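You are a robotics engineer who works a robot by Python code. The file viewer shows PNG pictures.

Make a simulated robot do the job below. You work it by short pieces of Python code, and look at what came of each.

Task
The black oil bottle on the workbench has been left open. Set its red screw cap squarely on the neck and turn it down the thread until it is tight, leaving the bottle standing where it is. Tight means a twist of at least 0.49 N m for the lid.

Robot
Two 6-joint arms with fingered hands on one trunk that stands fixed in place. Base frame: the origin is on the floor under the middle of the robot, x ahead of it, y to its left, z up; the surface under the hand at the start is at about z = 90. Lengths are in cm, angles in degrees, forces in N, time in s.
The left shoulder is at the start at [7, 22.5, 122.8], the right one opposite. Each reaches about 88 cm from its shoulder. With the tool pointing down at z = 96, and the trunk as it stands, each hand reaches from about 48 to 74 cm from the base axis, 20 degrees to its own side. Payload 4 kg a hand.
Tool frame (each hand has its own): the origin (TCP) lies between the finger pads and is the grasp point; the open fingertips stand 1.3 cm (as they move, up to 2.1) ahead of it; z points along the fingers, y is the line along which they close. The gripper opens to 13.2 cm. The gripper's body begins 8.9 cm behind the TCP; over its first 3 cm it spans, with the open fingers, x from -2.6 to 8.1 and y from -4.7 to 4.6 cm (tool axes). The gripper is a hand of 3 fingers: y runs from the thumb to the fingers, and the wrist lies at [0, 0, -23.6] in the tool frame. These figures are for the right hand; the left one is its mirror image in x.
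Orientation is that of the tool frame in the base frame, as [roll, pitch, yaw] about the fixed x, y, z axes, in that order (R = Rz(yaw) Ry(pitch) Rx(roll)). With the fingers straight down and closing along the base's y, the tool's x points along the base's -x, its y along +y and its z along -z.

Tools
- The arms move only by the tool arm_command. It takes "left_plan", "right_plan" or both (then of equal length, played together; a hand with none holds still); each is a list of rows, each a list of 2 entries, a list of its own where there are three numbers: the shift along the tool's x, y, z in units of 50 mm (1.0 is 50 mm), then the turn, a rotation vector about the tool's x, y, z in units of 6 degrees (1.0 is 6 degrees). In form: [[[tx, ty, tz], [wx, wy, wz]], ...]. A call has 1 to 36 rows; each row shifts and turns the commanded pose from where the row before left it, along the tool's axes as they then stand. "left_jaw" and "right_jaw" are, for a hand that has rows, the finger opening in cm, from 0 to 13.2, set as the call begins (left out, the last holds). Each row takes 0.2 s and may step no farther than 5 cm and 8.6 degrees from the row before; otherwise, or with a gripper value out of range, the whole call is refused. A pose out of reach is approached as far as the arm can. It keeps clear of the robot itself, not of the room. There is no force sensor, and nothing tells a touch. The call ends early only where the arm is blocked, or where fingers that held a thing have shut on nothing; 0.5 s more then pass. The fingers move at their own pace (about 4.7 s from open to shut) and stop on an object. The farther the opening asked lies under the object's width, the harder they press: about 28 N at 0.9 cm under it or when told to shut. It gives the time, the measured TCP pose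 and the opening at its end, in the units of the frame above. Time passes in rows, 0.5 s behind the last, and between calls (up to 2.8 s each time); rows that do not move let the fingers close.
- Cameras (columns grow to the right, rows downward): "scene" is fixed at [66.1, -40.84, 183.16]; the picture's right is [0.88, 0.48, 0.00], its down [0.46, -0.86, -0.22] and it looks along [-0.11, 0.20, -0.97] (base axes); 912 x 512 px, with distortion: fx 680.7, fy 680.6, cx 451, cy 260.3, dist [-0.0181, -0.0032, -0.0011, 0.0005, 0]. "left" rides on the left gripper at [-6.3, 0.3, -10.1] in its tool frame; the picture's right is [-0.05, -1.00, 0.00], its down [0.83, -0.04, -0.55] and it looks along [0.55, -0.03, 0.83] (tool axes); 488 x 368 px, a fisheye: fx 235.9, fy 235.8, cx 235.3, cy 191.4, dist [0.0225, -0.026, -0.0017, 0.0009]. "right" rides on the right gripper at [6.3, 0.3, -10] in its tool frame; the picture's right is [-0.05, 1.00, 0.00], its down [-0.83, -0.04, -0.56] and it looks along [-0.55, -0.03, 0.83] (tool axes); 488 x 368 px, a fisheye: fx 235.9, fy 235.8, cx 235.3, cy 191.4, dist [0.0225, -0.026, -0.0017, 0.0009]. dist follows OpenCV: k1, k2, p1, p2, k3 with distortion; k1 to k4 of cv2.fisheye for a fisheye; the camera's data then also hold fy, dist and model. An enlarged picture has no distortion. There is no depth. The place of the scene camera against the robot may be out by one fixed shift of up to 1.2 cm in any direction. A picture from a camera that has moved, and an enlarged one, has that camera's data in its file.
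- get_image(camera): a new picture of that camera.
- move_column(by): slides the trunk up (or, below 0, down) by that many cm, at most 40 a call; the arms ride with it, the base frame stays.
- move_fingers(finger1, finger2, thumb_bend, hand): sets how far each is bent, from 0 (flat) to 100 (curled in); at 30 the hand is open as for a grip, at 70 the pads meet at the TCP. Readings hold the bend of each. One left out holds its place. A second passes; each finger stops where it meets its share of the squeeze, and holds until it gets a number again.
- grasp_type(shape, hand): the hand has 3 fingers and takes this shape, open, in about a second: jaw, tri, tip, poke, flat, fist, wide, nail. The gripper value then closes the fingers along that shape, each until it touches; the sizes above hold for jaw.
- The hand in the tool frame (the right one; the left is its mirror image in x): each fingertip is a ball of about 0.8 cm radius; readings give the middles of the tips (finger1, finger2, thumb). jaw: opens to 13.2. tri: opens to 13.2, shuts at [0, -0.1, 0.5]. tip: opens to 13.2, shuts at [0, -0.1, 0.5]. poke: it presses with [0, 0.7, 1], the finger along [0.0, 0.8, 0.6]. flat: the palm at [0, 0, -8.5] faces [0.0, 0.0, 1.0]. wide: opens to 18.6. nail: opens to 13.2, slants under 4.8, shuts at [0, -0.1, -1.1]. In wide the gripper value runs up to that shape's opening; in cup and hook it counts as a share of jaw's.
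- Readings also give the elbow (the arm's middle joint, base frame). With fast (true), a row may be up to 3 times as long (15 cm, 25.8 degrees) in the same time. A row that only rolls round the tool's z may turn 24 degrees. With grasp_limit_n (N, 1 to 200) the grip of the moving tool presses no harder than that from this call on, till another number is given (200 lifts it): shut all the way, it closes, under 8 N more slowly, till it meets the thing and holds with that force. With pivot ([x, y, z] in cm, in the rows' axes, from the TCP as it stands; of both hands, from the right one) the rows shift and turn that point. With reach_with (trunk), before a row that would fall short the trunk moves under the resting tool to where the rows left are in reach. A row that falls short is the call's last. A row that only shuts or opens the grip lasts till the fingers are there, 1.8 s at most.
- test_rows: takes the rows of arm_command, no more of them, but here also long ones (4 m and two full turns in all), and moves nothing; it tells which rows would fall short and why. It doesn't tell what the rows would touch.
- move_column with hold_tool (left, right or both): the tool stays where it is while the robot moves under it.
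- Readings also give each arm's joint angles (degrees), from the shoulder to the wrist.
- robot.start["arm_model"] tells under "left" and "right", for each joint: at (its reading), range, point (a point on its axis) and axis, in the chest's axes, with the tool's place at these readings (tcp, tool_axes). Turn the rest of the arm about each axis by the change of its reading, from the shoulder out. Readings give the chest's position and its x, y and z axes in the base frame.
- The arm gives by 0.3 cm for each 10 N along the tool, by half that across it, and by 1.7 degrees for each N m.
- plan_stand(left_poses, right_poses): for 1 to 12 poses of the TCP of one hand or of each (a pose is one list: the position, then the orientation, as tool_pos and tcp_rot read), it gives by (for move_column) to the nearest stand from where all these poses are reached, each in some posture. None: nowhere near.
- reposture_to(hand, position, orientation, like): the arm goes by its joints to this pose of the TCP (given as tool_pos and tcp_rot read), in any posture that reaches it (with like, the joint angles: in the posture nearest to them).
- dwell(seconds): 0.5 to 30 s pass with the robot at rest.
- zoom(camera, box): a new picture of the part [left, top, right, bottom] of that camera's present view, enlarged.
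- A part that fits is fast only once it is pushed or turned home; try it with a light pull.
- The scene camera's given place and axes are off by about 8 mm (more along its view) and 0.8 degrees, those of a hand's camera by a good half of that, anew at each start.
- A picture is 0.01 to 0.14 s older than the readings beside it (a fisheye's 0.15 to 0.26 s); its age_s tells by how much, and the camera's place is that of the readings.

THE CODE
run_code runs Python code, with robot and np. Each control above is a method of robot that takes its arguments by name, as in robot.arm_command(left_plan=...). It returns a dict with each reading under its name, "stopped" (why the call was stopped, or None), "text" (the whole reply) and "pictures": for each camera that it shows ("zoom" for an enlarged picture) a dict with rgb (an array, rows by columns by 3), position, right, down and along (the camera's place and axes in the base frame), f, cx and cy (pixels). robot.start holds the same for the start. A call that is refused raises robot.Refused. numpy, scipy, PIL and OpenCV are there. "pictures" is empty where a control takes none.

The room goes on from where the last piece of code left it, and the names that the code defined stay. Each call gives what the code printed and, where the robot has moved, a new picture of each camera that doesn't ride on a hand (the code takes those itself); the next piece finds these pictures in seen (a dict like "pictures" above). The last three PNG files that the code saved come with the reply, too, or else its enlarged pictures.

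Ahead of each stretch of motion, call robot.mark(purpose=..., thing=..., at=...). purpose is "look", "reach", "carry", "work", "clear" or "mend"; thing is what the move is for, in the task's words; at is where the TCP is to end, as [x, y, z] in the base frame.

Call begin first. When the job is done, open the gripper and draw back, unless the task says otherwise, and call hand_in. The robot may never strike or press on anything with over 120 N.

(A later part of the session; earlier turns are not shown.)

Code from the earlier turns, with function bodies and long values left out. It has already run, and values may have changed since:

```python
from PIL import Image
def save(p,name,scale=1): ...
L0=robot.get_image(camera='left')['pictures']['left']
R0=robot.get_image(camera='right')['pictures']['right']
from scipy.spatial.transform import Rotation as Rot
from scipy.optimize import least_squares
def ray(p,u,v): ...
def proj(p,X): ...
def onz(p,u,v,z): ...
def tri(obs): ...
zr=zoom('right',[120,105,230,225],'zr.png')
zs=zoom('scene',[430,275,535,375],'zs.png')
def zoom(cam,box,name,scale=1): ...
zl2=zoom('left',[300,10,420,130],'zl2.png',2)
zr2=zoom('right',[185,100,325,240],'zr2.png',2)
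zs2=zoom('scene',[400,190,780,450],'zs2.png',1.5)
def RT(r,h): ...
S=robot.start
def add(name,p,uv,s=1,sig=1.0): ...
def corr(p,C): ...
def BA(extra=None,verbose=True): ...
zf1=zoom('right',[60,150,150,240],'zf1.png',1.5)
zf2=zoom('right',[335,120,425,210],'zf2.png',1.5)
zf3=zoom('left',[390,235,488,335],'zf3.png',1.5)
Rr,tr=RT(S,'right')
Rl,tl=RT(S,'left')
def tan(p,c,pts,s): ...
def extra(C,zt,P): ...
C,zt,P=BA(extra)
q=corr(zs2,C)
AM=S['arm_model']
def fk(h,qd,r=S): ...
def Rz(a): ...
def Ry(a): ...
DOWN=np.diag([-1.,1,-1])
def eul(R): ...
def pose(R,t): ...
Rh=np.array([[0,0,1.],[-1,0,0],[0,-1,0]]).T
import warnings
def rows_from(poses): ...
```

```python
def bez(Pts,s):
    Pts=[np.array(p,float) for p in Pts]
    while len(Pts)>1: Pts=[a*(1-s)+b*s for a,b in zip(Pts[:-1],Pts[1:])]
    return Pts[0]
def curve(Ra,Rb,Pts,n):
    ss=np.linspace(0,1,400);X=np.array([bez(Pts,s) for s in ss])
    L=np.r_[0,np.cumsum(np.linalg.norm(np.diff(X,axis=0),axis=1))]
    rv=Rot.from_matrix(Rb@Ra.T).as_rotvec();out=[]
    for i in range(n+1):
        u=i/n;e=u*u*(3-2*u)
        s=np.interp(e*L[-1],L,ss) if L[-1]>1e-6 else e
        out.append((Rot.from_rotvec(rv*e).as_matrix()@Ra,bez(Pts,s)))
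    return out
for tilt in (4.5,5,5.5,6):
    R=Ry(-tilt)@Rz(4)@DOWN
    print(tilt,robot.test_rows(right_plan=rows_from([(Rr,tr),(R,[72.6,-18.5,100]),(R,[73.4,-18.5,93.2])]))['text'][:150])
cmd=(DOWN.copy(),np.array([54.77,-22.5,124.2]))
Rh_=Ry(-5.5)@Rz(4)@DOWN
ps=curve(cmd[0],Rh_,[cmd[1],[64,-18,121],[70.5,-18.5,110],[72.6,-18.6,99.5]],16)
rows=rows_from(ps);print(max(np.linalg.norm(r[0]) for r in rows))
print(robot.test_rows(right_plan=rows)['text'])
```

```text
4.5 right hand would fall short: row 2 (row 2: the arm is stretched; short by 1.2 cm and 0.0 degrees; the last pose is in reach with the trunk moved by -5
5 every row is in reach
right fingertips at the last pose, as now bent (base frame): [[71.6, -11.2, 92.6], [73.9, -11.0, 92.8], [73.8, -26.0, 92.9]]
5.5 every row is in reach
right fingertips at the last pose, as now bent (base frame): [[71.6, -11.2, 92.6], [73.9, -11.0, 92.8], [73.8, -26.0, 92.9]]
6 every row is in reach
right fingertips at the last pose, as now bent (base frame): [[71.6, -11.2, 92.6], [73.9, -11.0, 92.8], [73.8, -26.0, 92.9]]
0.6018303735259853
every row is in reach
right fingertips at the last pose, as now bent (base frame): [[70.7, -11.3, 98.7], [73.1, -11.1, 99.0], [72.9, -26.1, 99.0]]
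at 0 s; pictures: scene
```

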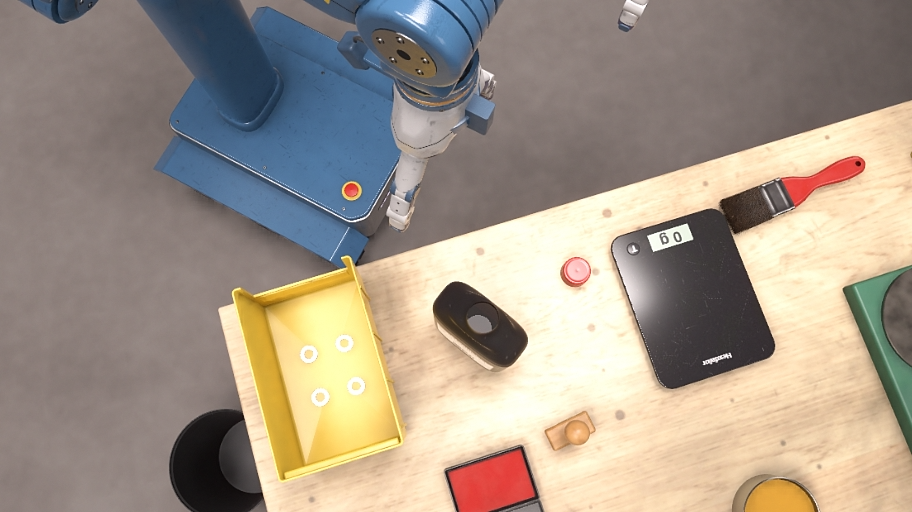

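```python
LOG=[]
def show(r):
    print('t',r['t'],'stopped',r['stopped'])
    for k in ('right_tool_pos','right_tcp_rot','right_opening','right_bend','right_fingertips','right_joint angles','chest position'): print('  ',k,r[k])
    print('   cmd',cmd[1],eul(cmd[0]),'rot err',np.degrees(Rot.from_matrix(RT(r,'right')[0]@cmd[0].T).as_rotvec()), 'chest ax',r['chest axes'][0])
def go(ps,**kw):
    global cmd,last
    r=robot.arm_command(right_plan=rows_from(ps),**kw);cmd=(ps[-1][0],np.array(ps[-1][1],float));last=r;LOG.append((cmd,r));show(r)
    if r['stopped']: print(r['text'])
    return r
def pic(name=None,box=None,scale=2):
    p=robot.zoom(camera='right',box=box)['pictures']['zoom'] if box else robot.get_image(camera='right')['pictures']['right']
    p['cam']='right';p['Rt'],p['tt']=RT(last,'right')
    if name: save(p,name,scale)
    return p
robot.mark(purpose='reach',thing='red screw cap',at=[73.4,-18.6,93.1])
r=go(ps,right_jaw=6.0)
print(r['text'])
R1=pic('r1.png')
print('cam in tool',R1['Rt'].T@(R1['position']-R1['tt']))
print(proj(corr(R1,C),[P['cap'],P['k3'],P['k2']]))
```

```text
t 4.4 stopped None
   right_tool_pos [72.61, -18.68, 99.45]
   right_tcp_rot [-179.7, 4.9, -175.7]
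   right_opening 5.97
   right_bend [52.0, 52.0, 52.0]
   right_fingertips [[1.19, 3.75, 0.45], [-1.22, 3.8, 0.53], [0.03, -3.88, 0.36]]
   right_joint angles [114.0, -3.9, 0.0, 45.5, 1.3, -62.5, -91.0]
   chest position [2.35, -0.08, 122.74]
   cmd [ 72.6 -18.6  99.5] [-179.615    5.487 -175.982] rot err [0.042 0.591 0.289] chest ax [0.9998, 0.0, -0.0192]
t: 4.4
left_tool_pos: [64.09, 5.21, 124.83]
left_tcp_rot: [-179.8, 0.8, -179.2]
left_opening: 13.2
left_shape: jaw
left_bend: [30.0, 30.0, 30.0]
left_fingertips: [[-1.19, 7.4, 0.54], [1.22, 7.41, 0.54], [0.05, -7.57, 0.39]]
left_joint angles: [135.5, -16.8, 0.0, 36.6, 11.7, -95.6, 104.3]
left_elbow: [30.67, 12.96, 142.4]
right_tool_pos: [72.61, -18.68, 99.45]
right_tcp_rot: [-179.7, 4.9, -175.7]
right_opening: 5.97
right_shape: jaw
right_bend: [52.0, 52.0, 52.0]
right_fingertips: [[1.19, 3.75, 0.45], [-1.22, 3.8, 0.53], [0.03, -3.88, 0.36]]
right_joint angles: [114.0, -3.9, 0.0, 45.5, 1.3, -62.5, -91.0]
right_elbow: [37.47, -20.41, 133.16]
right joints allow a turn about the tool's z of: [260.0, -80.0]
trunk travel left (down, up): [-76.1, 7.9]
chest position: [2.35, -0.08, 122.74]
chest axes: [[0.9998, 0.0, -0.0192], [0.0, 1.0, 0.0], [0.0192, 0.0, 0.9998]]
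cam in tool [  6.148   0.503 -10.105]
[[239.435 132.54 ]
 [177.523 174.716]
 [350.635 132.279]]
at 4 s; pictures: scene, r1.png
```

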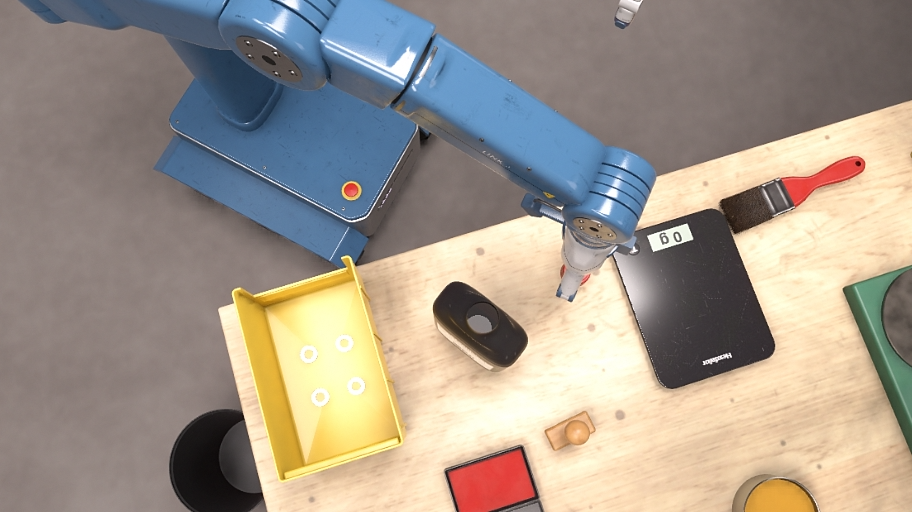

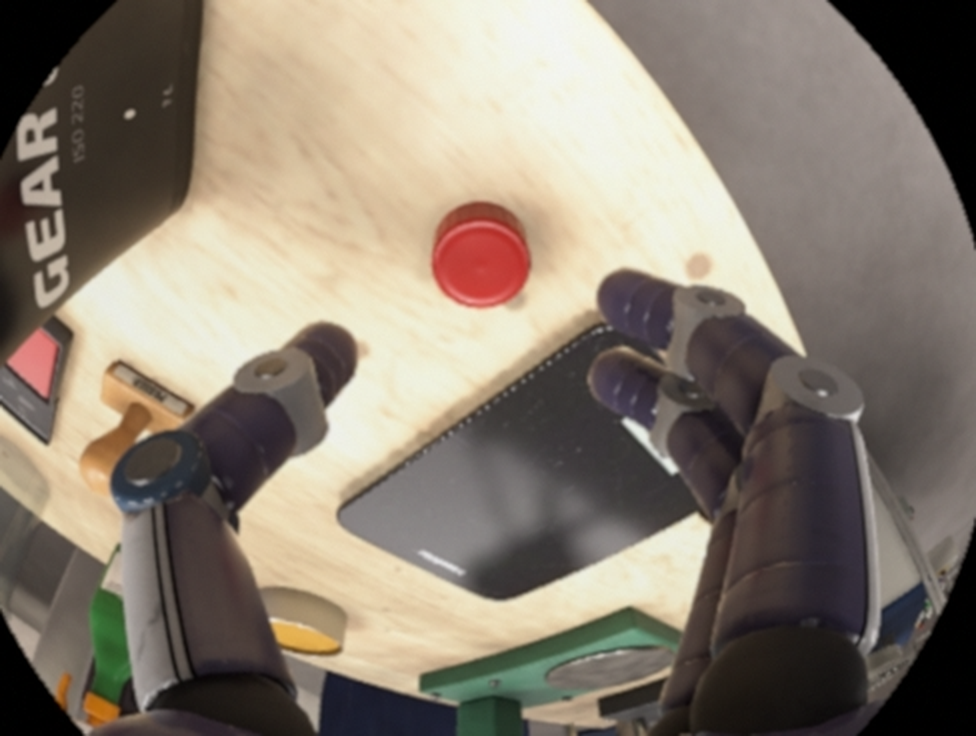

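```python
z1=pic('z1.png',[150,85,375,230])
z2=pic('z2.png',[195,85,285,175])
for tilt in (0,1,2,3,4,5):
    R=Ry(-tilt)@Rz(4)@DOWN
    print(tilt,robot.test_rows(right_plan=rows_from([cmd,(R,[73.35,-18.6,92.4])]))['text'][:330])
print({k:v for k,v in R1.items() if k!='rgb'})
for p in (R0,R1): print(p['Rt'].T@np.array([p['right'],p['down'],p['along']]).T)
```

```text
0 right hand would fall short: row 1 (row 1: the arm is stretched; short by 4.0 cm and 4.0 degrees; no clear posture reaches the last pose from here; it does with the tool turned by [23.0, -20.0, 0.0] degrees about the base axes; with reach_with the robot looks for a place from which the rows are in reach)
right fingertips at the 
1 right hand would fall short: row 1 (row 1: the arm is stretched; short by 3.4 cm and 2.0 degrees; no clear posture reaches the last pose from here; it does with the tool turned by [23.0, -20.0, 0.0] degrees about the base axes; with reach_with the robot looks for a place from which the rows are in reach)
right fingertips at the 
2 right hand would fall short: row 1 (row 1: the arm is stretched; short by 3.0 cm and 2.0 degrees; no clear posture reaches the last pose from here; it does with the tool turned by [1.0, -15.0, 0.0] degrees about the base axes; with reach_with the robot looks for a place from which the rows are in reach)
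right fingertips at the l
3 right hand would fall short: row 1 (row 1: the arm is stretched; short by 2.2 cm and 1.0 degrees; no clear posture reaches the last pose from here; it does with the tool turned by [1.0, -15.0, 0.0] degrees about the base axes; with reach_with the robot looks for a place from which the rows are in reach)
right fingertips at the l
4 right hand would fall short: row 1 (row 1: the arm is stretched; short by 1.2 cm and 0.0 degrees; the last pose is in reach with the trunk moved by -5.0 cm; with reach_with the robot looks for a place from which the rows are in reach)
right fingertips at the last pose, as now bent (base frame): [[71.7, -14.9, 91.7], [74.1, -14.7
5 every row is in reach
right fingertips at the last pose, as now bent (base frame): [[71.7, -14.9, 91.7], [74.1, -14.7, 91.9], [73.4, -22.5, 91.9]]
{'position': array([ 65.6 , -18.65, 108.99]), 'right': array([-0.022,  1.   , -0.001]), 'down': array([0.781, 0.018, 0.624]), 'along': array([ 0.624,  0.013, -0.781]), 'f': 235.9, 'cx': 235.3, 'cy': 191.4, 'fy': 235.8, 'dist': array([ 0.022, -0.026, -0.002,  0.001]), 'model': 'fisheye', 'age_s': 0.197, 'cam': 'right', 'Rt': array([[-0.994, -0.075,  0.086],
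       [-0.075,  0.997,  0.001],
       [-0.085, -0.005, -0.996]]), 'tt': array([ 72.61, -18.68,  99.45])}
[[-0.052 -0.83  -0.555]
 [ 0.999 -0.042 -0.029]
 [ 0.001 -0.556  0.831]]
[[-0.053 -0.831 -0.554]
 [ 0.999 -0.044 -0.03 ]
 [ 0.    -0.555  0.832]]
at 4 s; pictures: scene, z1.png, z2.png
```

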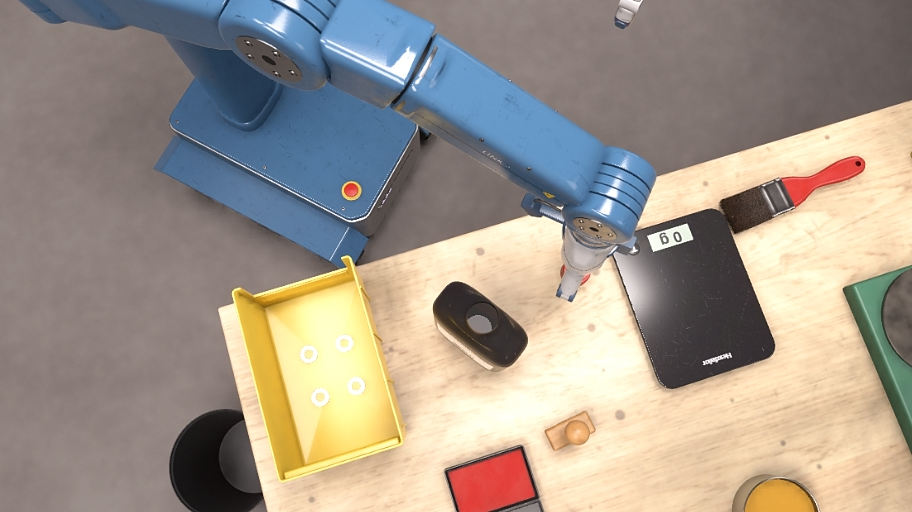

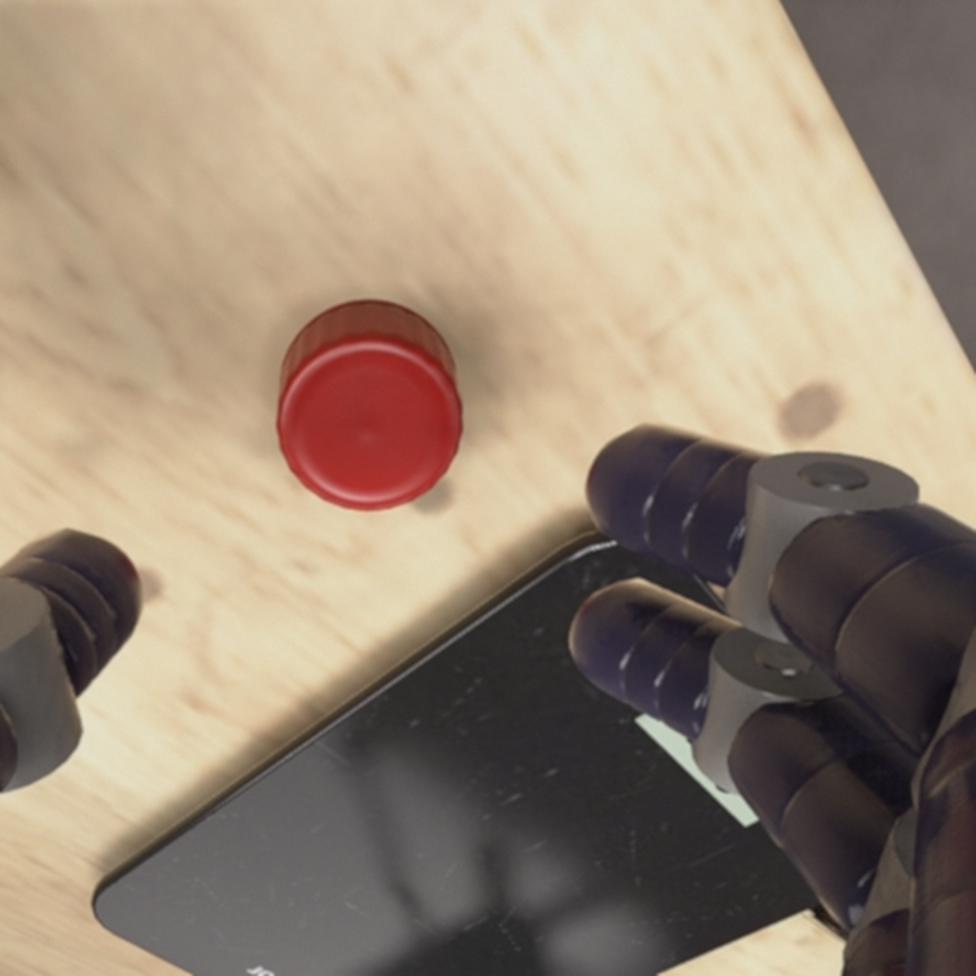

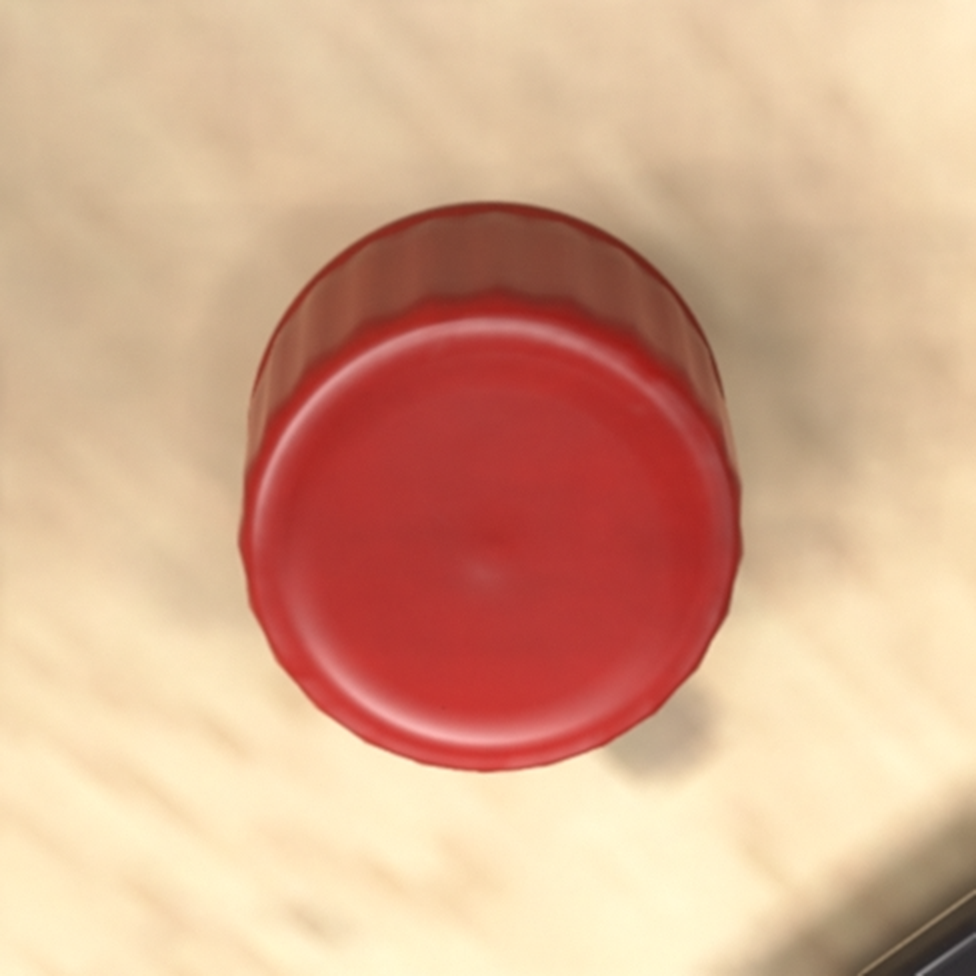

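```python
add('cap',z2,(487,552),2,3);add('k2',z1,(811,410),2,1.5);add('dBR',z1,(747,827),2,1.2);add('dBL',z1,(636,719),2,1.2)
add('dot',R1,(129,113),2,1);add('dot',zl2,(559,822),2);add('dot',zr2,(111,405),2)
tips1=np.array([[1.2,3.78,.5],[-1.2,3.78,.5],[0,-3.88,.4]])@R1['Rt'].T+R1['tt']
tan(z1,tips1[0],[(586,488),(603,446),(597,525)],2)
tan(z1,tips1[1],[(569,640),(590,596),(583,673)],2)
tan(z1,tips1[2],[(142,595),(125,554),(100,536),(128,638)],2)
C,zt,P=BA(extra); print(np.array(extra(C,zt,P))*.15)
q=corr(z2,C)
def circ(pts):
    pts=np.array(pts)[:,:2];s=least_squares(lambda x:np.linalg.norm(pts-x[:2],axis=1)-x[2],[*pts.mean(0),2]);return s.x,np.abs(s.fun).max()
bot=[(254,390),(275,329),(330,265),(400,219),(490,201),(580,220),(650,267),(700,333),(723,395)]
top=[(239,545),(251,611),(276,667),(316,710),(366,743),(485,772),(602,747),(653,716),(698,671),(729,614),(743,549),(741,487)]
print(circ([onz(q,u/2-.25,v/2-.25,zt) for u,v in bot]),circ([onz(q,u/2-.25,v/2-.25,P['cap'][2]-.2) for u,v in top]))
```

```text
cost 16.9320728568944 table 90.27870908728734 0.14888929119207753
scene [ 0.402 -1.509  0.304 -0.86  -0.633  0.011] [0.303 0.333 0.333 0.226 0.192 0.178]
left [-0.185  0.128 -0.475 -0.243  0.138  0.009] [0.153 0.145 0.117 0.177 0.15  0.165]
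right [-0.475 -0.338  0.261  0.152  0.281 -0.127] [0.068 0.05  0.079 0.121 0.07  0.142]
cap [ 73.467 -18.481  92.405] [0.102 0.061 0.172]
dBL [ 81.468 -11.132  92.165] [0.128 0.082 0.155]
dBR [85.666 -6.871 92.203] [0.141 0.095 0.152]
dTL [79.821 -9.453 92.196] [0.126 0.089 0.183]
dTR [83.997 -5.183 92.224] [0.143 0.101 0.191]
dot [ 66.123 -29.86   95.353] [0.089 0.088 0.137]
estop [22.121 -9.534 26.768] [0.666 0.417 1.823]
k1 [ 60.42  -21.96   90.277] [0.089 0.082 0.15 ]
k2 [73.694 -8.49  90.28 ] [0.102 0.088 0.149]
k3 [ 78.832 -24.187  90.278] [0.12  0.078 0.15 ]
k4 [ 82.79  -28.621  90.28 ] [0.134 0.083 0.15 ]
k5 [ 87.297 -32.931  90.279] [0.152 0.091 0.15 ]
k6 [ 75.988 -16.888  90.279] [0.113 0.087 0.15 ]
k7 [ 61.398 -28.764  90.278] [0.098 0.09  0.15 ]
knob [ 82.256 -37.993  96.297] [0.18  0.145 0.264]
neck [ 65.417 -32.758 111.037] [0.098 0.083 0.122]
[ 0.023  0.006 -0.015  0.016  0.049  0.053 -0.03  -0.028  0.001 -0.012  0.044  0.15   0.126 -0.115  0.09  -0.02   0.029 -0.028  0.074  0.033  0.014
  0.011  0.05   0.015  0.018  0.115]
(array([ 73.51 , -18.449,   1.951]), np.float64(0.01780966192053346)) (array([ 73.537, -18.438,   1.918]), np.float64(0.018499031369037633))
at 4 s; pictures: none, as the robot has not moved
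```

```python
tg=np.array([73.47,-18.5,92.05])
for tilt in (5,5.25,5.5,5.75,6,6.5):
    Rg=Ry(-tilt)@Rz(4)@DOWN
    ps=curve(cmd[0],Rg,[cmd[1],tg],8)
    tx=robot.test_rows(right_plan=rows_from(ps))['text'];print(tilt,tx[:60])
    if tx.startswith('every'): break
r=go(ps,right_jaw=5.0)
R2=pic('r2.png');z3=pic('z3.png',[165,105,325,265])
print('cam in tool',R2['Rt'].T@(R2['position']-R2['tt']))
print(proj(corr(z3,C),[P['cap']])*2+.5)
```

```text
5 every row is in reach
right fingertips at the last pose, as 
t 6.5 stopped None
   right_tool_pos [73.15, -18.41, 91.9]
   right_tcp_rot [-179.6, 3.9, -175.9]
   right_opening 4.96
   right_bend [55.0, 55.0, 55.0]
   right_fingertips [[1.18, 3.29, 0.53], [-1.18, 3.26, 0.49], [0.01, -3.43, 0.39]]
   right_joint angles [102.7, -4.0, 0.0, 36.6, 0.4, -61.1, -90.3]
   chest position [2.37, -0.08, 122.74]
   cmd [ 73.47 -18.5   92.05] [-179.65     4.988 -175.985] rot err [-0.127  1.082  0.081] chest ax [0.9998, 0.0, -0.0194]
cam in tool [  6.209   0.393 -10.139]
[[447.64  520.206]]
at 7 s; pictures: scene, r2.png, z3.png
```

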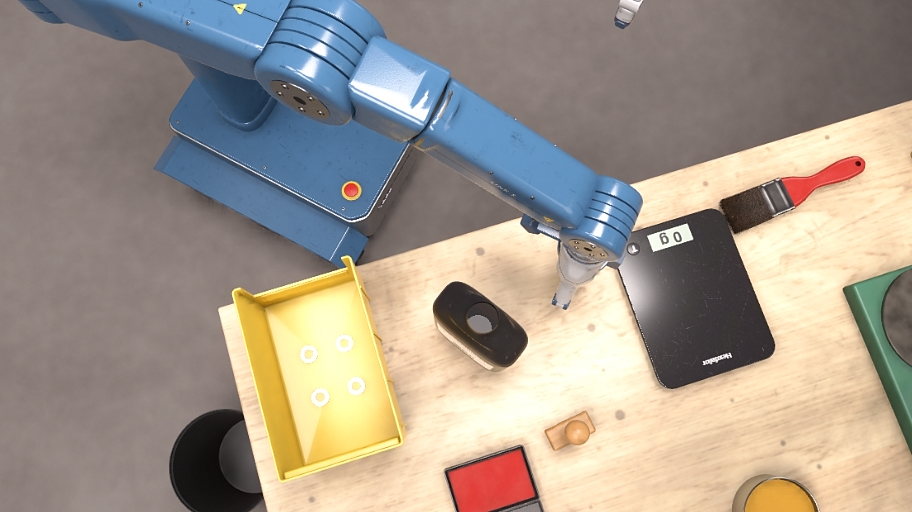

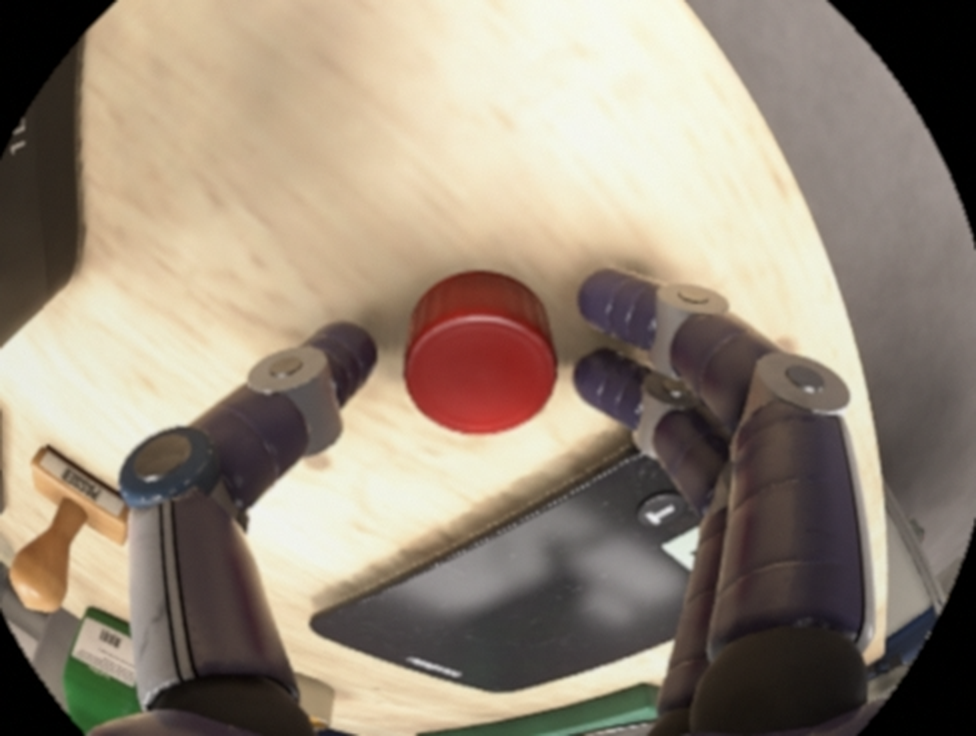

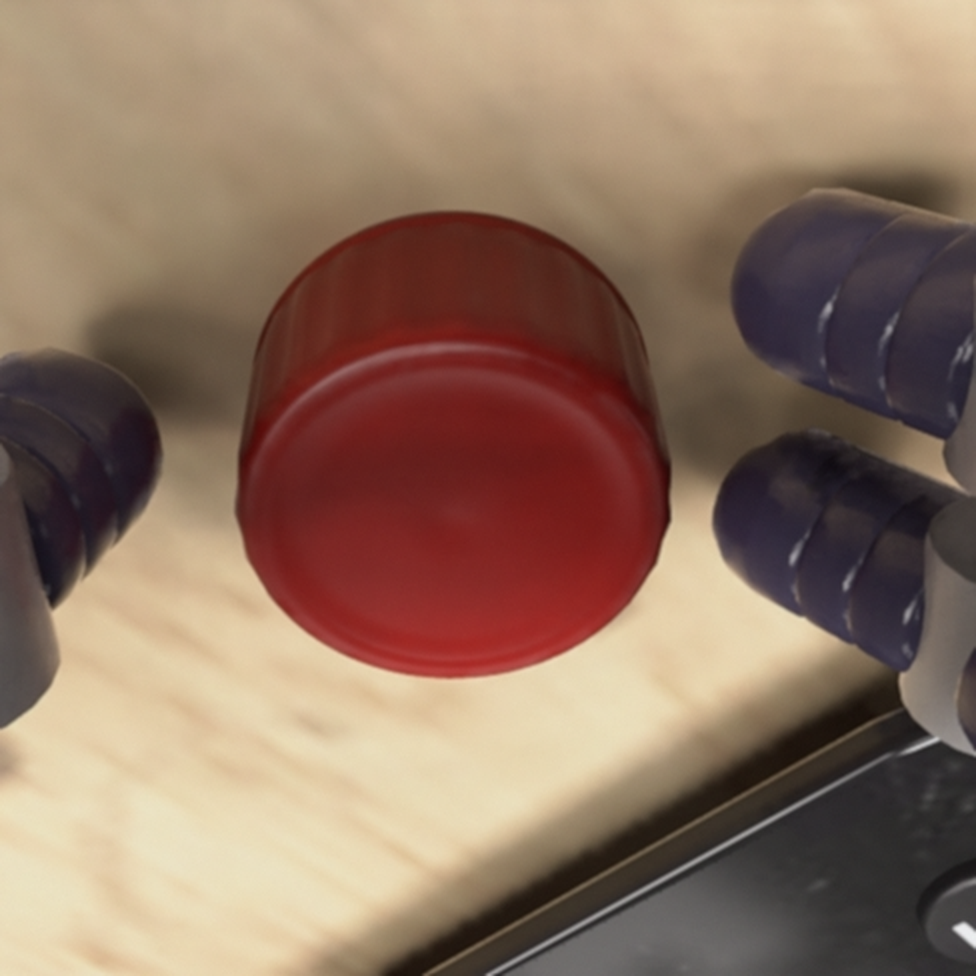

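```python
q=corr(z3,C)
bot=[(258,345),(280,295),(330,250),(390,220),(455,210),(520,220),(580,252),(625,300),(645,345)]
top=[(235,510),(246,560),(275,602),(350,658),(450,679),(550,656),(625,607),(657,562),(671,517)]
print(circ([onz(q,u/2-.25,v/2-.25,zt) for u,v in bot]),circ([onz(q,u/2-.25,v/2-.25,P['cap'][2]-.2) for u,v in top]))
Rg=Ry(-5.4)@Rz(4)@DOWN;tg=np.array([73.68,-18.5,92.08])
ps=[cmd]+[(Rg,tg)]*5
tx=robot.test_rows(right_plan=rows_from(ps))['text'];print(tx)
if tx.startswith('every'):
    r=go(ps,right_jaw=0)
    print(r['text'][-400:])
    R3=pic('r3.png');z4=pic('z4.png',[165,105,325,265])
    print('cam in tool',R3['Rt'].T@(R3['position']-R3['tt']))
```

```text
(array([ 73.542, -18.439,   1.933]), np.float64(0.020394305178329297)) (array([ 73.603, -18.439,   1.882]), np.float64(0.025216698877634558))
right hand would fall short: row 1 (row 1: the arm is stretched; short by 0.4 cm and 0.0 degrees; the last pose is in reach with the trunk moved by -5.0 cm; with reach_with the robot looks for a place from which the rows are in reach)
right fingertips at the last pose, as now bent (base frame): [[72.1, -15.3, 91.3], [74.5, -15.1, 91.6], [73.7, -21.9, 91.6]]
at 7 s; pictures: scene
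```

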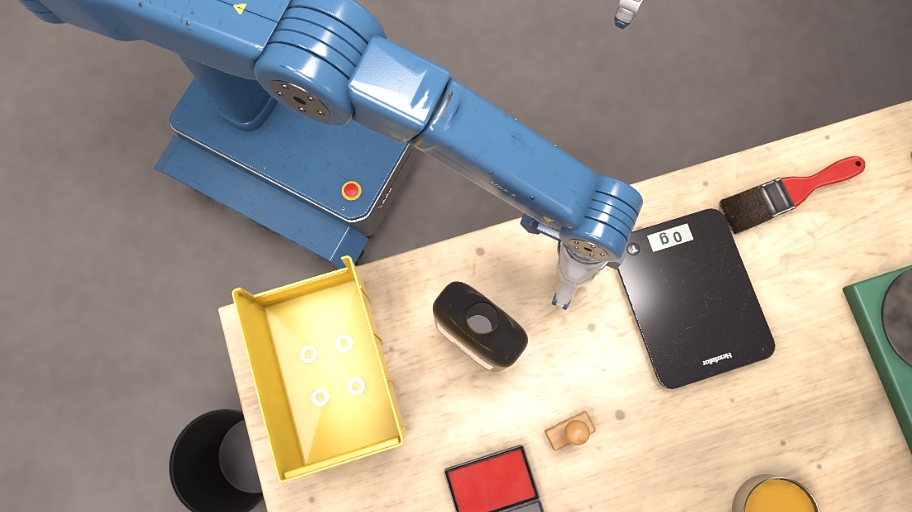

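```python
tg=np.array([73.72,-18.5,92.08])
for tilt in (5.6,5.75,5.9,6.1):
    Rg=Ry(-tilt)@Rz(4)@DOWN
    ps=[cmd]+[(Rg,tg)]*5
    tx=robot.test_rows(right_plan=rows_from(ps))['text'];print(tilt,tx[:50])
    if tx.startswith('every'): break
if tx.startswith('every'):
    r=go(ps,right_jaw=0)
    print(r['text'][-400:])
    R3=pic('r3.png');z4=pic('z4.png',[165,105,325,265])
    print('cam in tool',R3['Rt'].T@(R3['position']-R3['tt']))
```

```text
5.6 every row is in reach
right fingertips at the last
t 7.3 stopped None
   right_tool_pos [73.16, -18.4, 91.93]
   right_tcp_rot [-179.5, 4.0, -176.0]
   right_opening 3.27
   right_bend [60.0, 59.0, 60.0]
   right_fingertips [[1.17, 2.36, 0.45], [-1.28, 2.64, 0.6], [-0.01, -2.6, 0.38]]
   right_joint angles [102.7, -4.0, 0.0, 36.6, 0.4, -61.1, -90.3]
   chest position [2.36, -0.08, 122.74]
   cmd [ 73.72 -18.5   92.08] [-179.608    5.586 -175.981] rot err [-0.218  1.575 -0.028] chest ax [0.9998, 0.0, -0.0193]
-61.1, -90.3]
right_elbow: [39.17, -20.29, 127.01]
right hand out of reach, approached as far as the arm can: row 1 (row 1: the arm is stretched; short by 0.5 cm and 1.0 degrees)
right joints allow a turn about the tool's z of: [260.0, -80.0]
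trunk travel left (down, up): [-76.1, 7.9]
chest position: [2.36, -0.08, 122.74]
chest axes: [[0.9998, 0.0, -0.0193], [0.0, 1.0, 0.0], [0.0193, 0.0, 0.9998]]
cam in tool [  6.202   0.373 -10.151]
at 7 s; pictures: scene, r3.png, z4.png
```

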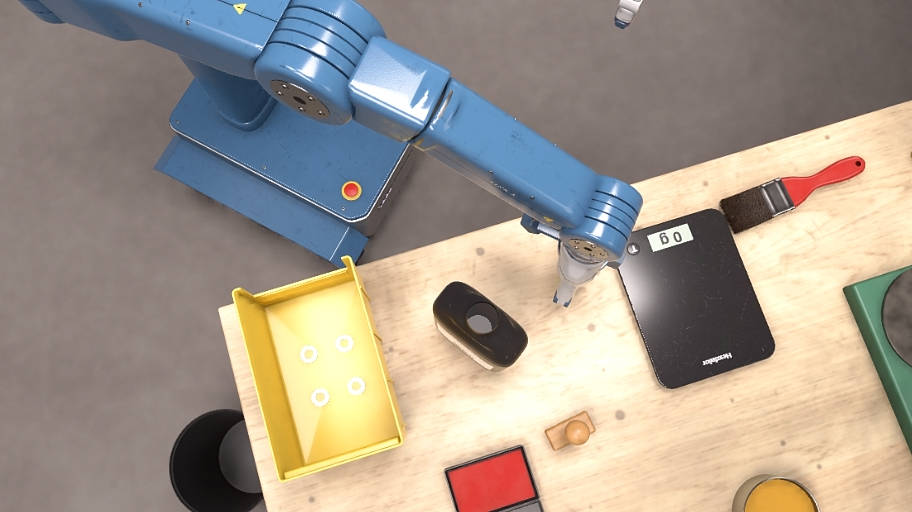

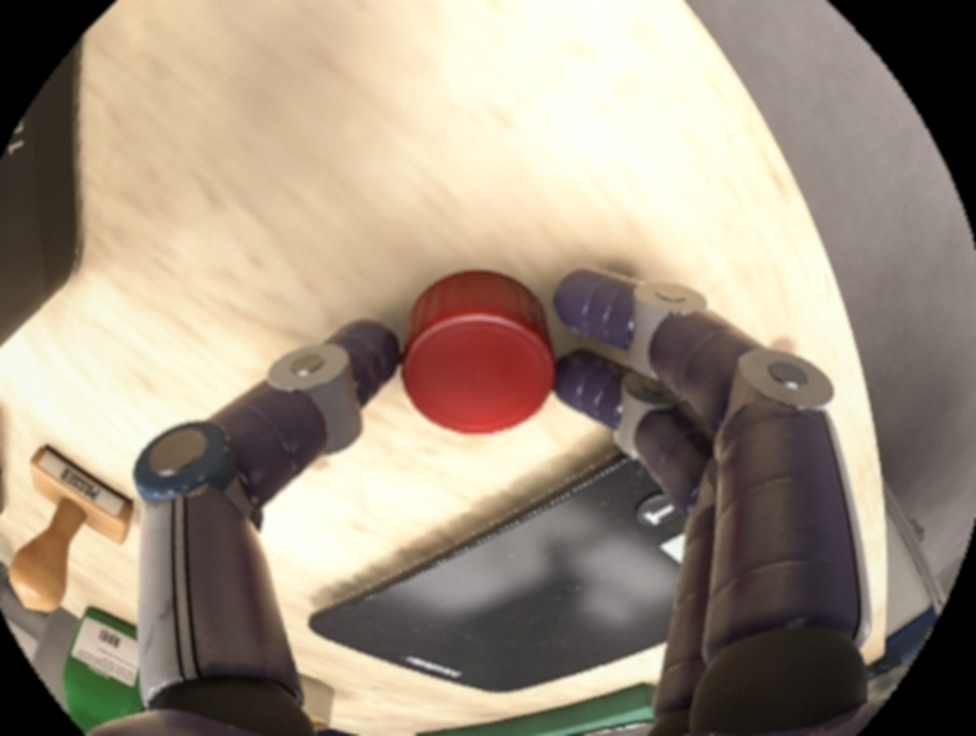

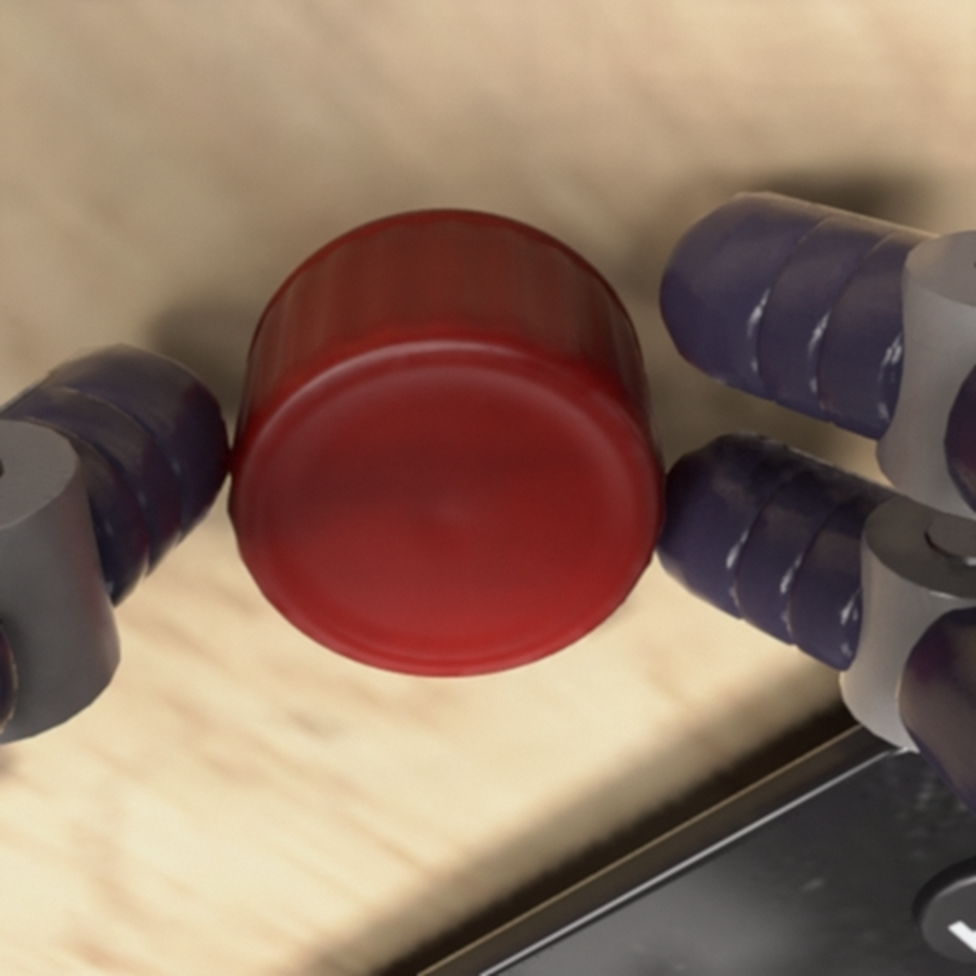

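```python
import re,ast
def tips_at(sh):
    tx=robot.test_rows(right_plan=[[(np.array(sh)/5).tolist(),[0,0,0]]])['text']
    return np.array(ast.literal_eval(tx.split('(base frame): ')[1].split('\n')[0]))
def basepose():
    cols=[];cs=[]
    for e in np.eye(3):
        a=tips_at(150*e);b=tips_at(-150*e);cols.append((a-b).mean(0)/300);cs.append((a+b)/2)
    R=Rot.from_matrix(np.array(cols).T).as_matrix();c=np.mean(cs,0)
    return R,c.mean(0)-R@np.mean(last['right_fingertips'],0),c
b=basepose();print(eul(b[0]),b[1],b[2])
g=robot.get_image(camera='right');print(g.keys(),g['text'])
z4=pic('z4.png',[165,105,325,265])
```

```text
[-179.64     5.017 -176.013] [ 72.924 -18.523  91.943] [[ 71.65  -16.2    91.35 ]
 [ 74.05  -15.85   91.467]
 [ 73.15  -21.117  91.583]]
dict_keys(['stopped', 'text', 'taken', 'pictures']) taken
at 7 s; pictures: scene, z4.png
```

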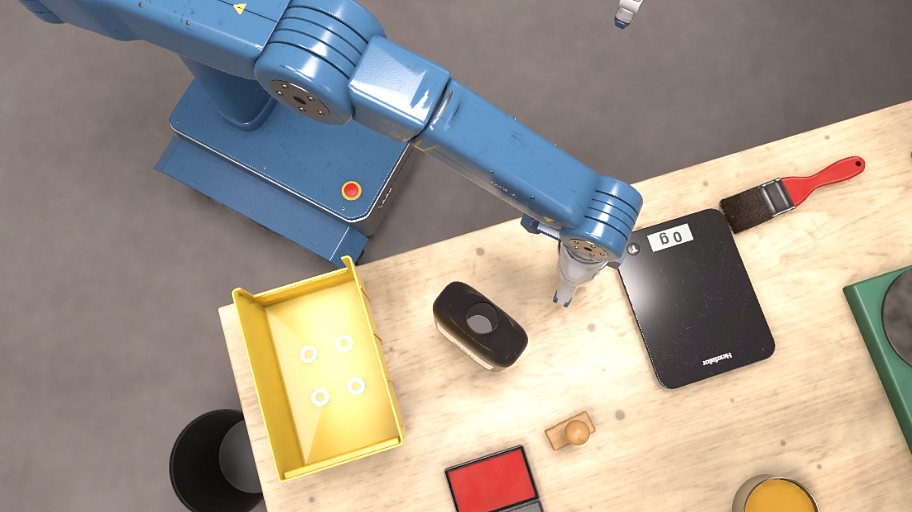

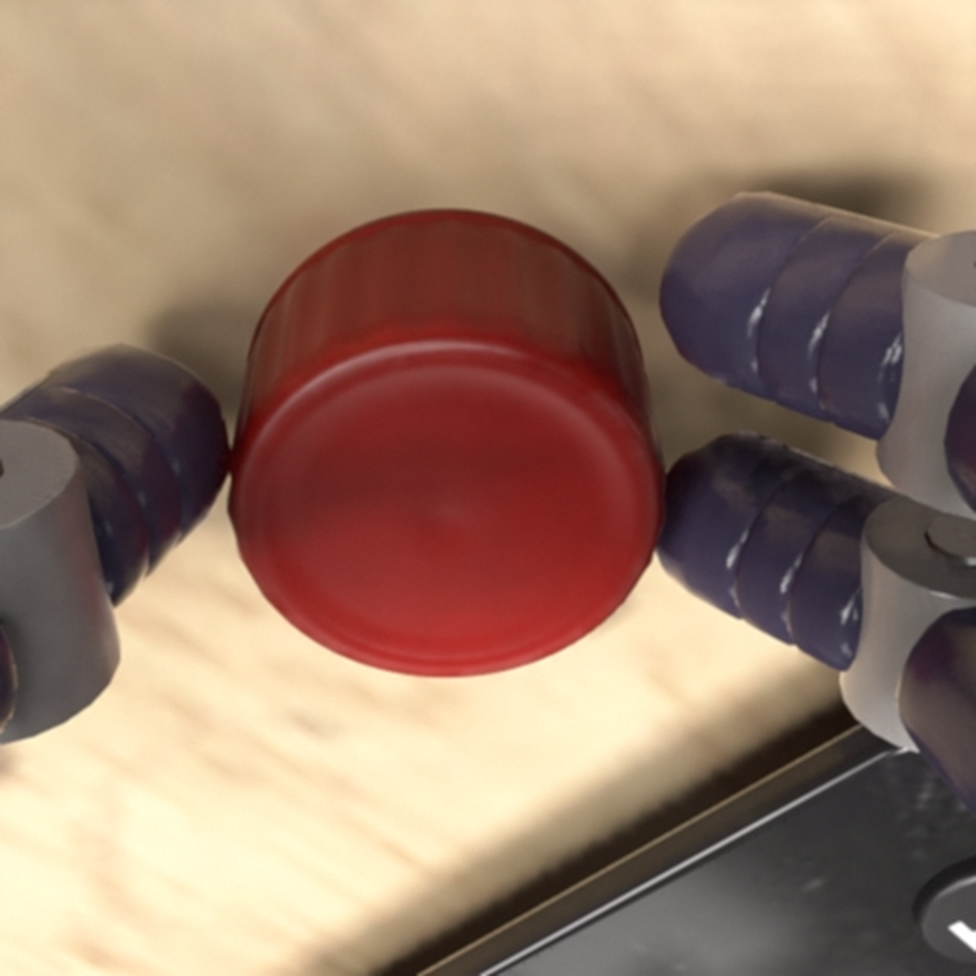

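```python
cmd=(b[0],b[1])
Rgr=Rot.from_euler('xyz',[-179.55,3.95,-175.95],degrees=True).as_matrix();tgr=np.array([73.155,-18.405,91.915])
q=corr(z4,C)
bot=[(252,345),(275,294),(325,249),(385,218),(450,208),(515,218),(575,250),(620,299),(640,345)]
cb=circ([onz(q,u/2-.25,v/2-.25,zt) for u,v in bot]);print(cb)
capb_t=Rgr.T@(np.r_[cb[0][:2],zt]-tgr);capax_t=Rgr.T@np.array([0,0,1.]);print(capb_t,capax_t)
Rn=Rz(56)@Rgr
neck=P['neck'].copy()
th=neck+[0,0,3.5]-Rn@capb_t;print(th)
ps=curve(cmd[0],Rn,[cmd[1],[71.5,-18.5,101],[68,-18,117],[65.5,-26,120],th+[0,0,3],th],22)
for R_,t_ in ps: print(t_,end=' ')
tx=robot.test_rows(right_plan=rows_from(ps))['text'];print(tx)
if tx.startswith('every'):
    robot.mark(purpose='carry',thing='red screw cap',at=(neck-[0,0,1]-Rn@capb_t).round(1).tolist())
    r=go(ps)
    print(r['text'][-400:])
    R4=pic('r4.png');z5=pic('z5.png',[165,75,325,235])
    print('cam in tool',R4['Rt'].T@(R4['position']-R4['tt']))
```

```text
(array([ 73.551, -18.467,   1.935]), np.float64(0.027511952855487243))
[-0.277 -0.077  1.66 ] [-0.069 -0.008 -0.998]
[ 65.144 -33.051 116.173]
[ 72.924 -18.523  91.943] [ 72.889 -18.522  92.16 ] [ 72.788 -18.52   92.783] [ 72.622 -18.516  93.771] [ 72.39  -18.518  95.082] [ 72.093 -18.538  96.674] [ 71.733 -18.595  98.504] [ 71.311 -18.713 100.53 ] [ 70.832 -18.922 102.705] [ 70.298 -19.253 104.98 ] [ 69.717 -19.743 107.301] [ 69.095 -20.431 109.605] [ 68.446 -21.354 111.816] [ 67.788 -22.541 113.845] [ 67.146 -23.997 115.584] [ 66.555 -25.68  116.928] [ 66.051 -27.487 117.797] [ 65.66  -29.268 118.175] [ 65.389 -30.858 118.102] [ 65.229 -32.094 117.655] [ 65.16  -32.818 116.98 ] [ 65.145 -33.036 116.392] [ 65.144 -33.051 116.173] every row is in reach
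right fingertips at the last pose, as now bent (base frame): [[62.5, -32.9, 115.6], [63.5, -30.7, 115.7], [67.4, -34.3, 115.8]]
t 12.7 stopped None
   right_tool_pos [65.35, -32.96, 116.31]
   right_tcp_rot [-179.9, 4.0, -120.1]
   right_opening 3.03
   right_bend [64.0, 60.0, 60.0]
   right_fingertips [[1.13, 1.79, 0.52], [-1.23, 2.43, 0.5], [0.07, -2.42, 0.39]]
   right_joint angles [137.8, 13.3, 0.0, 57.9, -6.1, -76.5, -157.9]
   chest position [2.36, -0.09, 122.74]
   cmd [ 65.144 -33.051 116.173] [-179.55    3.95 -119.95] rot err [ 0.218  0.277 -0.126] chest ax [0.9998, 0.0, -0.0193]
rtips: [[1.13, 1.79, 0.52], [-1.23, 2.43, 0.5], [0.07, -2.42, 0.39]]
right_joint angles: [137.8, 13.3, 0.0, 57.9, -6.1, -76.5, -157.9]
right_elbow: [30.18, -29.81, 144.11]
right joints allow a turn about the tool's z of: [330.0, -10.0]
trunk travel left (down, up): [-76.1, 7.9]
chest position: [2.36, -0.09, 122.74]
chest axes: [[0.9998, 0.0, -0.0193], [0.0, 1.0, 0.0001], [0.0193, -0.0001, 0.9998]]
cam in tool [ 6.169  0.451 -9.955]
at 13 s; pictures: scene, r4.png, z5.png
```

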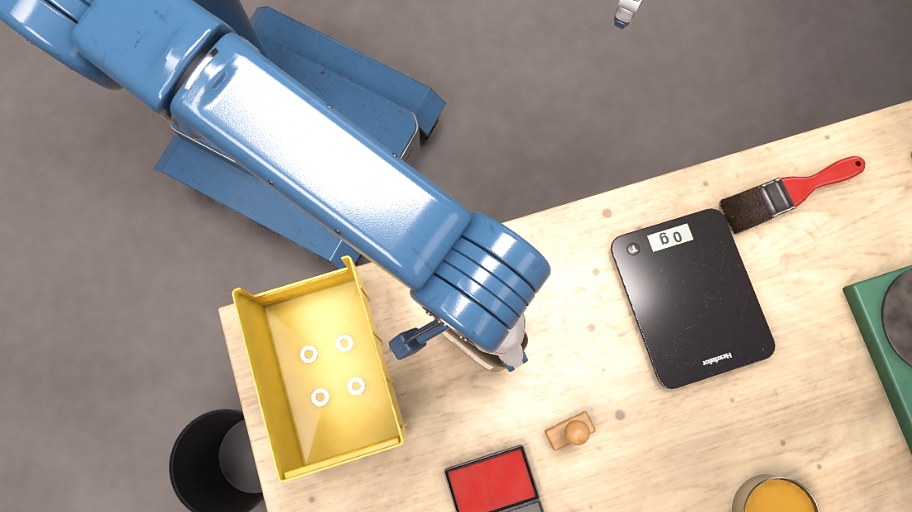

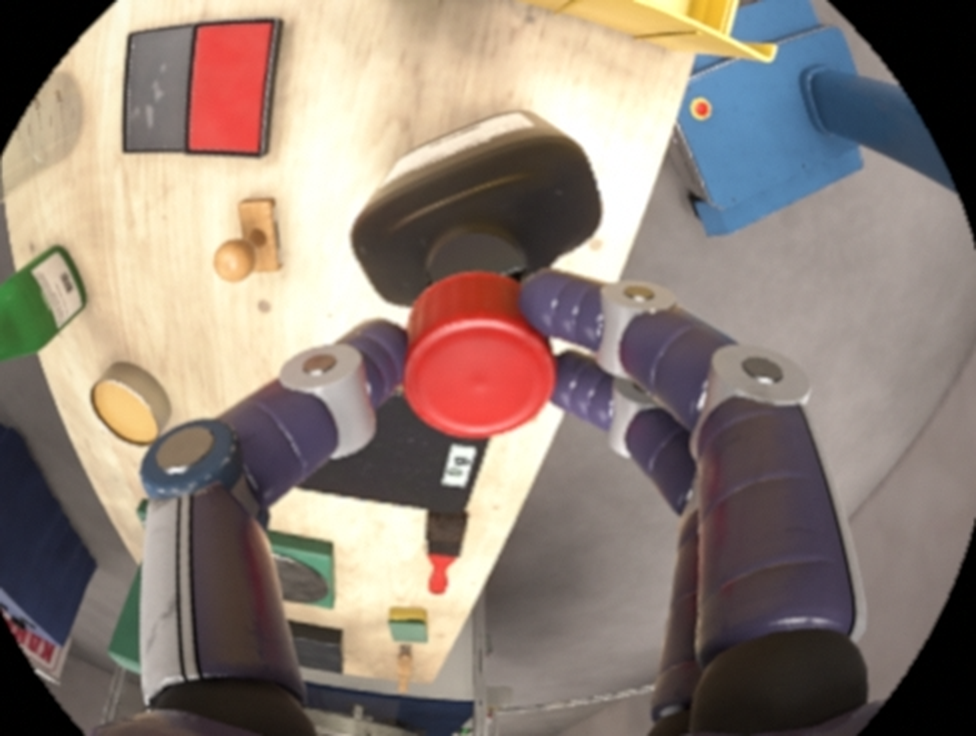

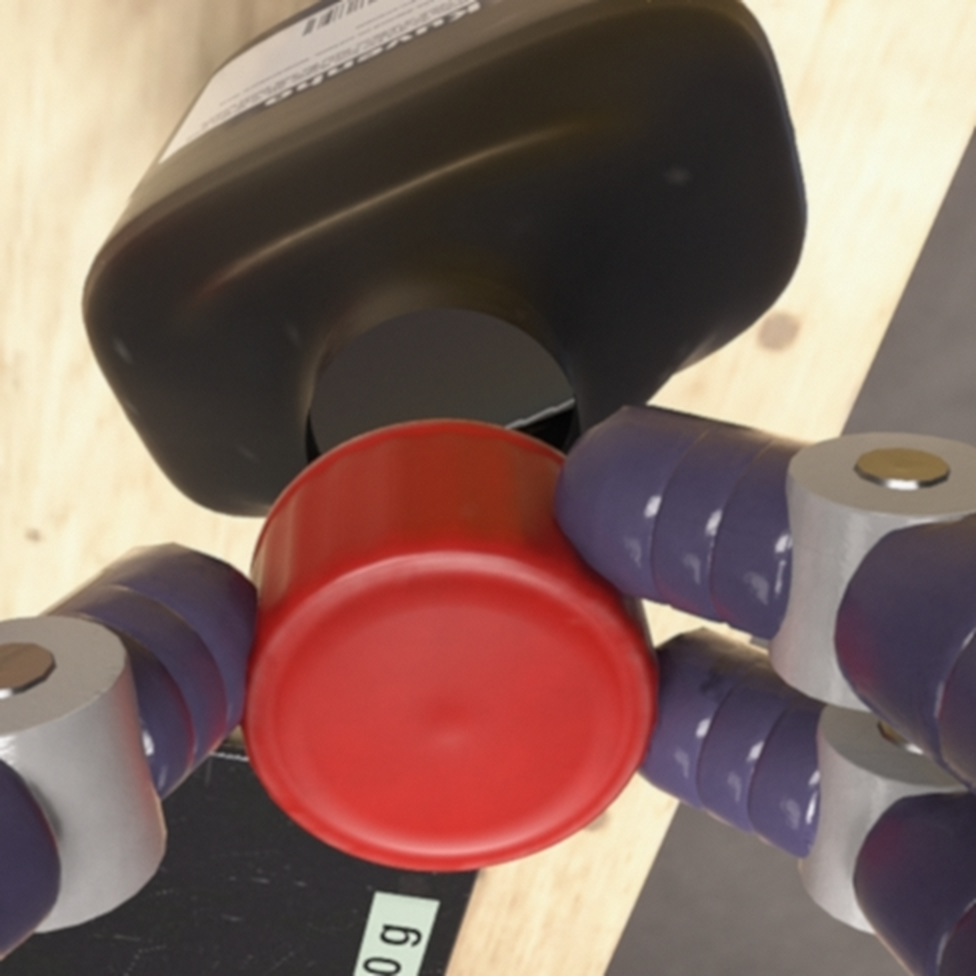

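```python
z6=pic(None,[200,100,280,180])
im=z6['rgb'].astype(float)/255
im=np.clip(im*2.2,0,1)**0.7
Image.fromarray((im*255).astype(np.uint8)).resize((976,976),Image.LANCZOS).save('z6.png')
z7=pic('z7.png',[165,105,325,265])
from scipy import ndimage as ndi
def rededge(p,c0,angs,rmin,rmax):
    a=p['rgb'].astype(float);s=(a[...,0]-a[...,1])/(a[...,0]+a[...,1]+20)
    out=[]
    for an in np.radians(angs):
        rr=np.arange(rmin,rmax,.1);u=c0[0]+rr*np.cos(an);v=c0[1]+rr*np.sin(an)
        pr=ndi.gaussian_filter1d(ndi.map_coordinates(s,[v,u],order=1),6);i=np.argmin(np.gradient(pr));out.append((u[i],v[i]))
    return np.array(out)
ea=rededge(z4,(224,245),np.arange(20,165,10),85,120);eb=rededge(z7,(224,250),np.arange(20,165,10),85,120)
fa=rededge(z4,(224,190),np.arange(-150,-55,10),75,110);fb=rededge(z7,(224,192),np.arange(-150,-55,10),75,110)
def capfit(p,e,f,x0,free):
    q=corr(p,C);Rt=p['Rt'];camt=np.array([6.21,.42,-10.11])+C['right'][:3]
    de=np.array([Rt.T@ray(q,*uv)[1] for uv in e]);df=np.array([Rt.T@ray(q,*uv)[1] for uv in f])
    def res(y):
        x=np.array(x0,float);x[free]=y;c=x[:3];ax=np.array([x[3],x[4],-1]);ax/=np.linalg.norm(ax);o=[]
        for d,h,rad in ((df,0,x[5]),(de,x[7],x[6])):
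            cc=c+ax*h;t=((cc-camt)@ax)/(d@ax);o+=list(np.linalg.norm(camt+d*t[:,None]-cc,axis=1)-rad)
        return np.array(o)
    s=least_squares(res,np.array(x0,float)[free]);x=np.array(x0,float);x[free]=s.x
    return x,s.fun.std(),np.sqrt(np.diag(np.linalg.inv(s.jac.T@s.jac)))*s.fun.std()
xa=capfit(z4,ea,fa,[*capb_t,-.069,-.008,1.93,1.9,1.9],[0,1,5,6,7]);print(xa)
xb=capfit(z7,eb,fb,xa[0],[0,1,2,3,4]);print(xb)
print(capfit(z7,eb,fb,xa[0],[0,1,2]))
print(capfit(z4,ea,fa,xa[0],[0,1,2,3,4]))
```

```text
(array([-0.249, -0.043,  1.66 , -0.069, -0.008,  1.931,  1.821,  2.034]), np.float64(0.003379793319892671), array([0.01 , 0.001, 0.009, 0.004, 0.014]))
(array([-0.291, -0.117,  1.518, -0.089,  0.047,  1.931,  1.821,  2.034]), np.float64(0.014245069340362626), array([0.018, 0.015, 0.016, 0.016, 0.016]))
(array([-0.307, -0.071,  1.529, -0.069, -0.008,  1.931,  1.821,  2.034]), np.float64(0.01691493589099314), array([0.01 , 0.006, 0.014]))
(array([-0.254, -0.052,  1.663, -0.064,  0.002,  1.931,  1.821,  2.034]), np.float64(0.00283551063496578), array([0.003, 0.003, 0.003, 0.004, 0.003]))
at 13 s; pictures: z6.png, z7.png
```

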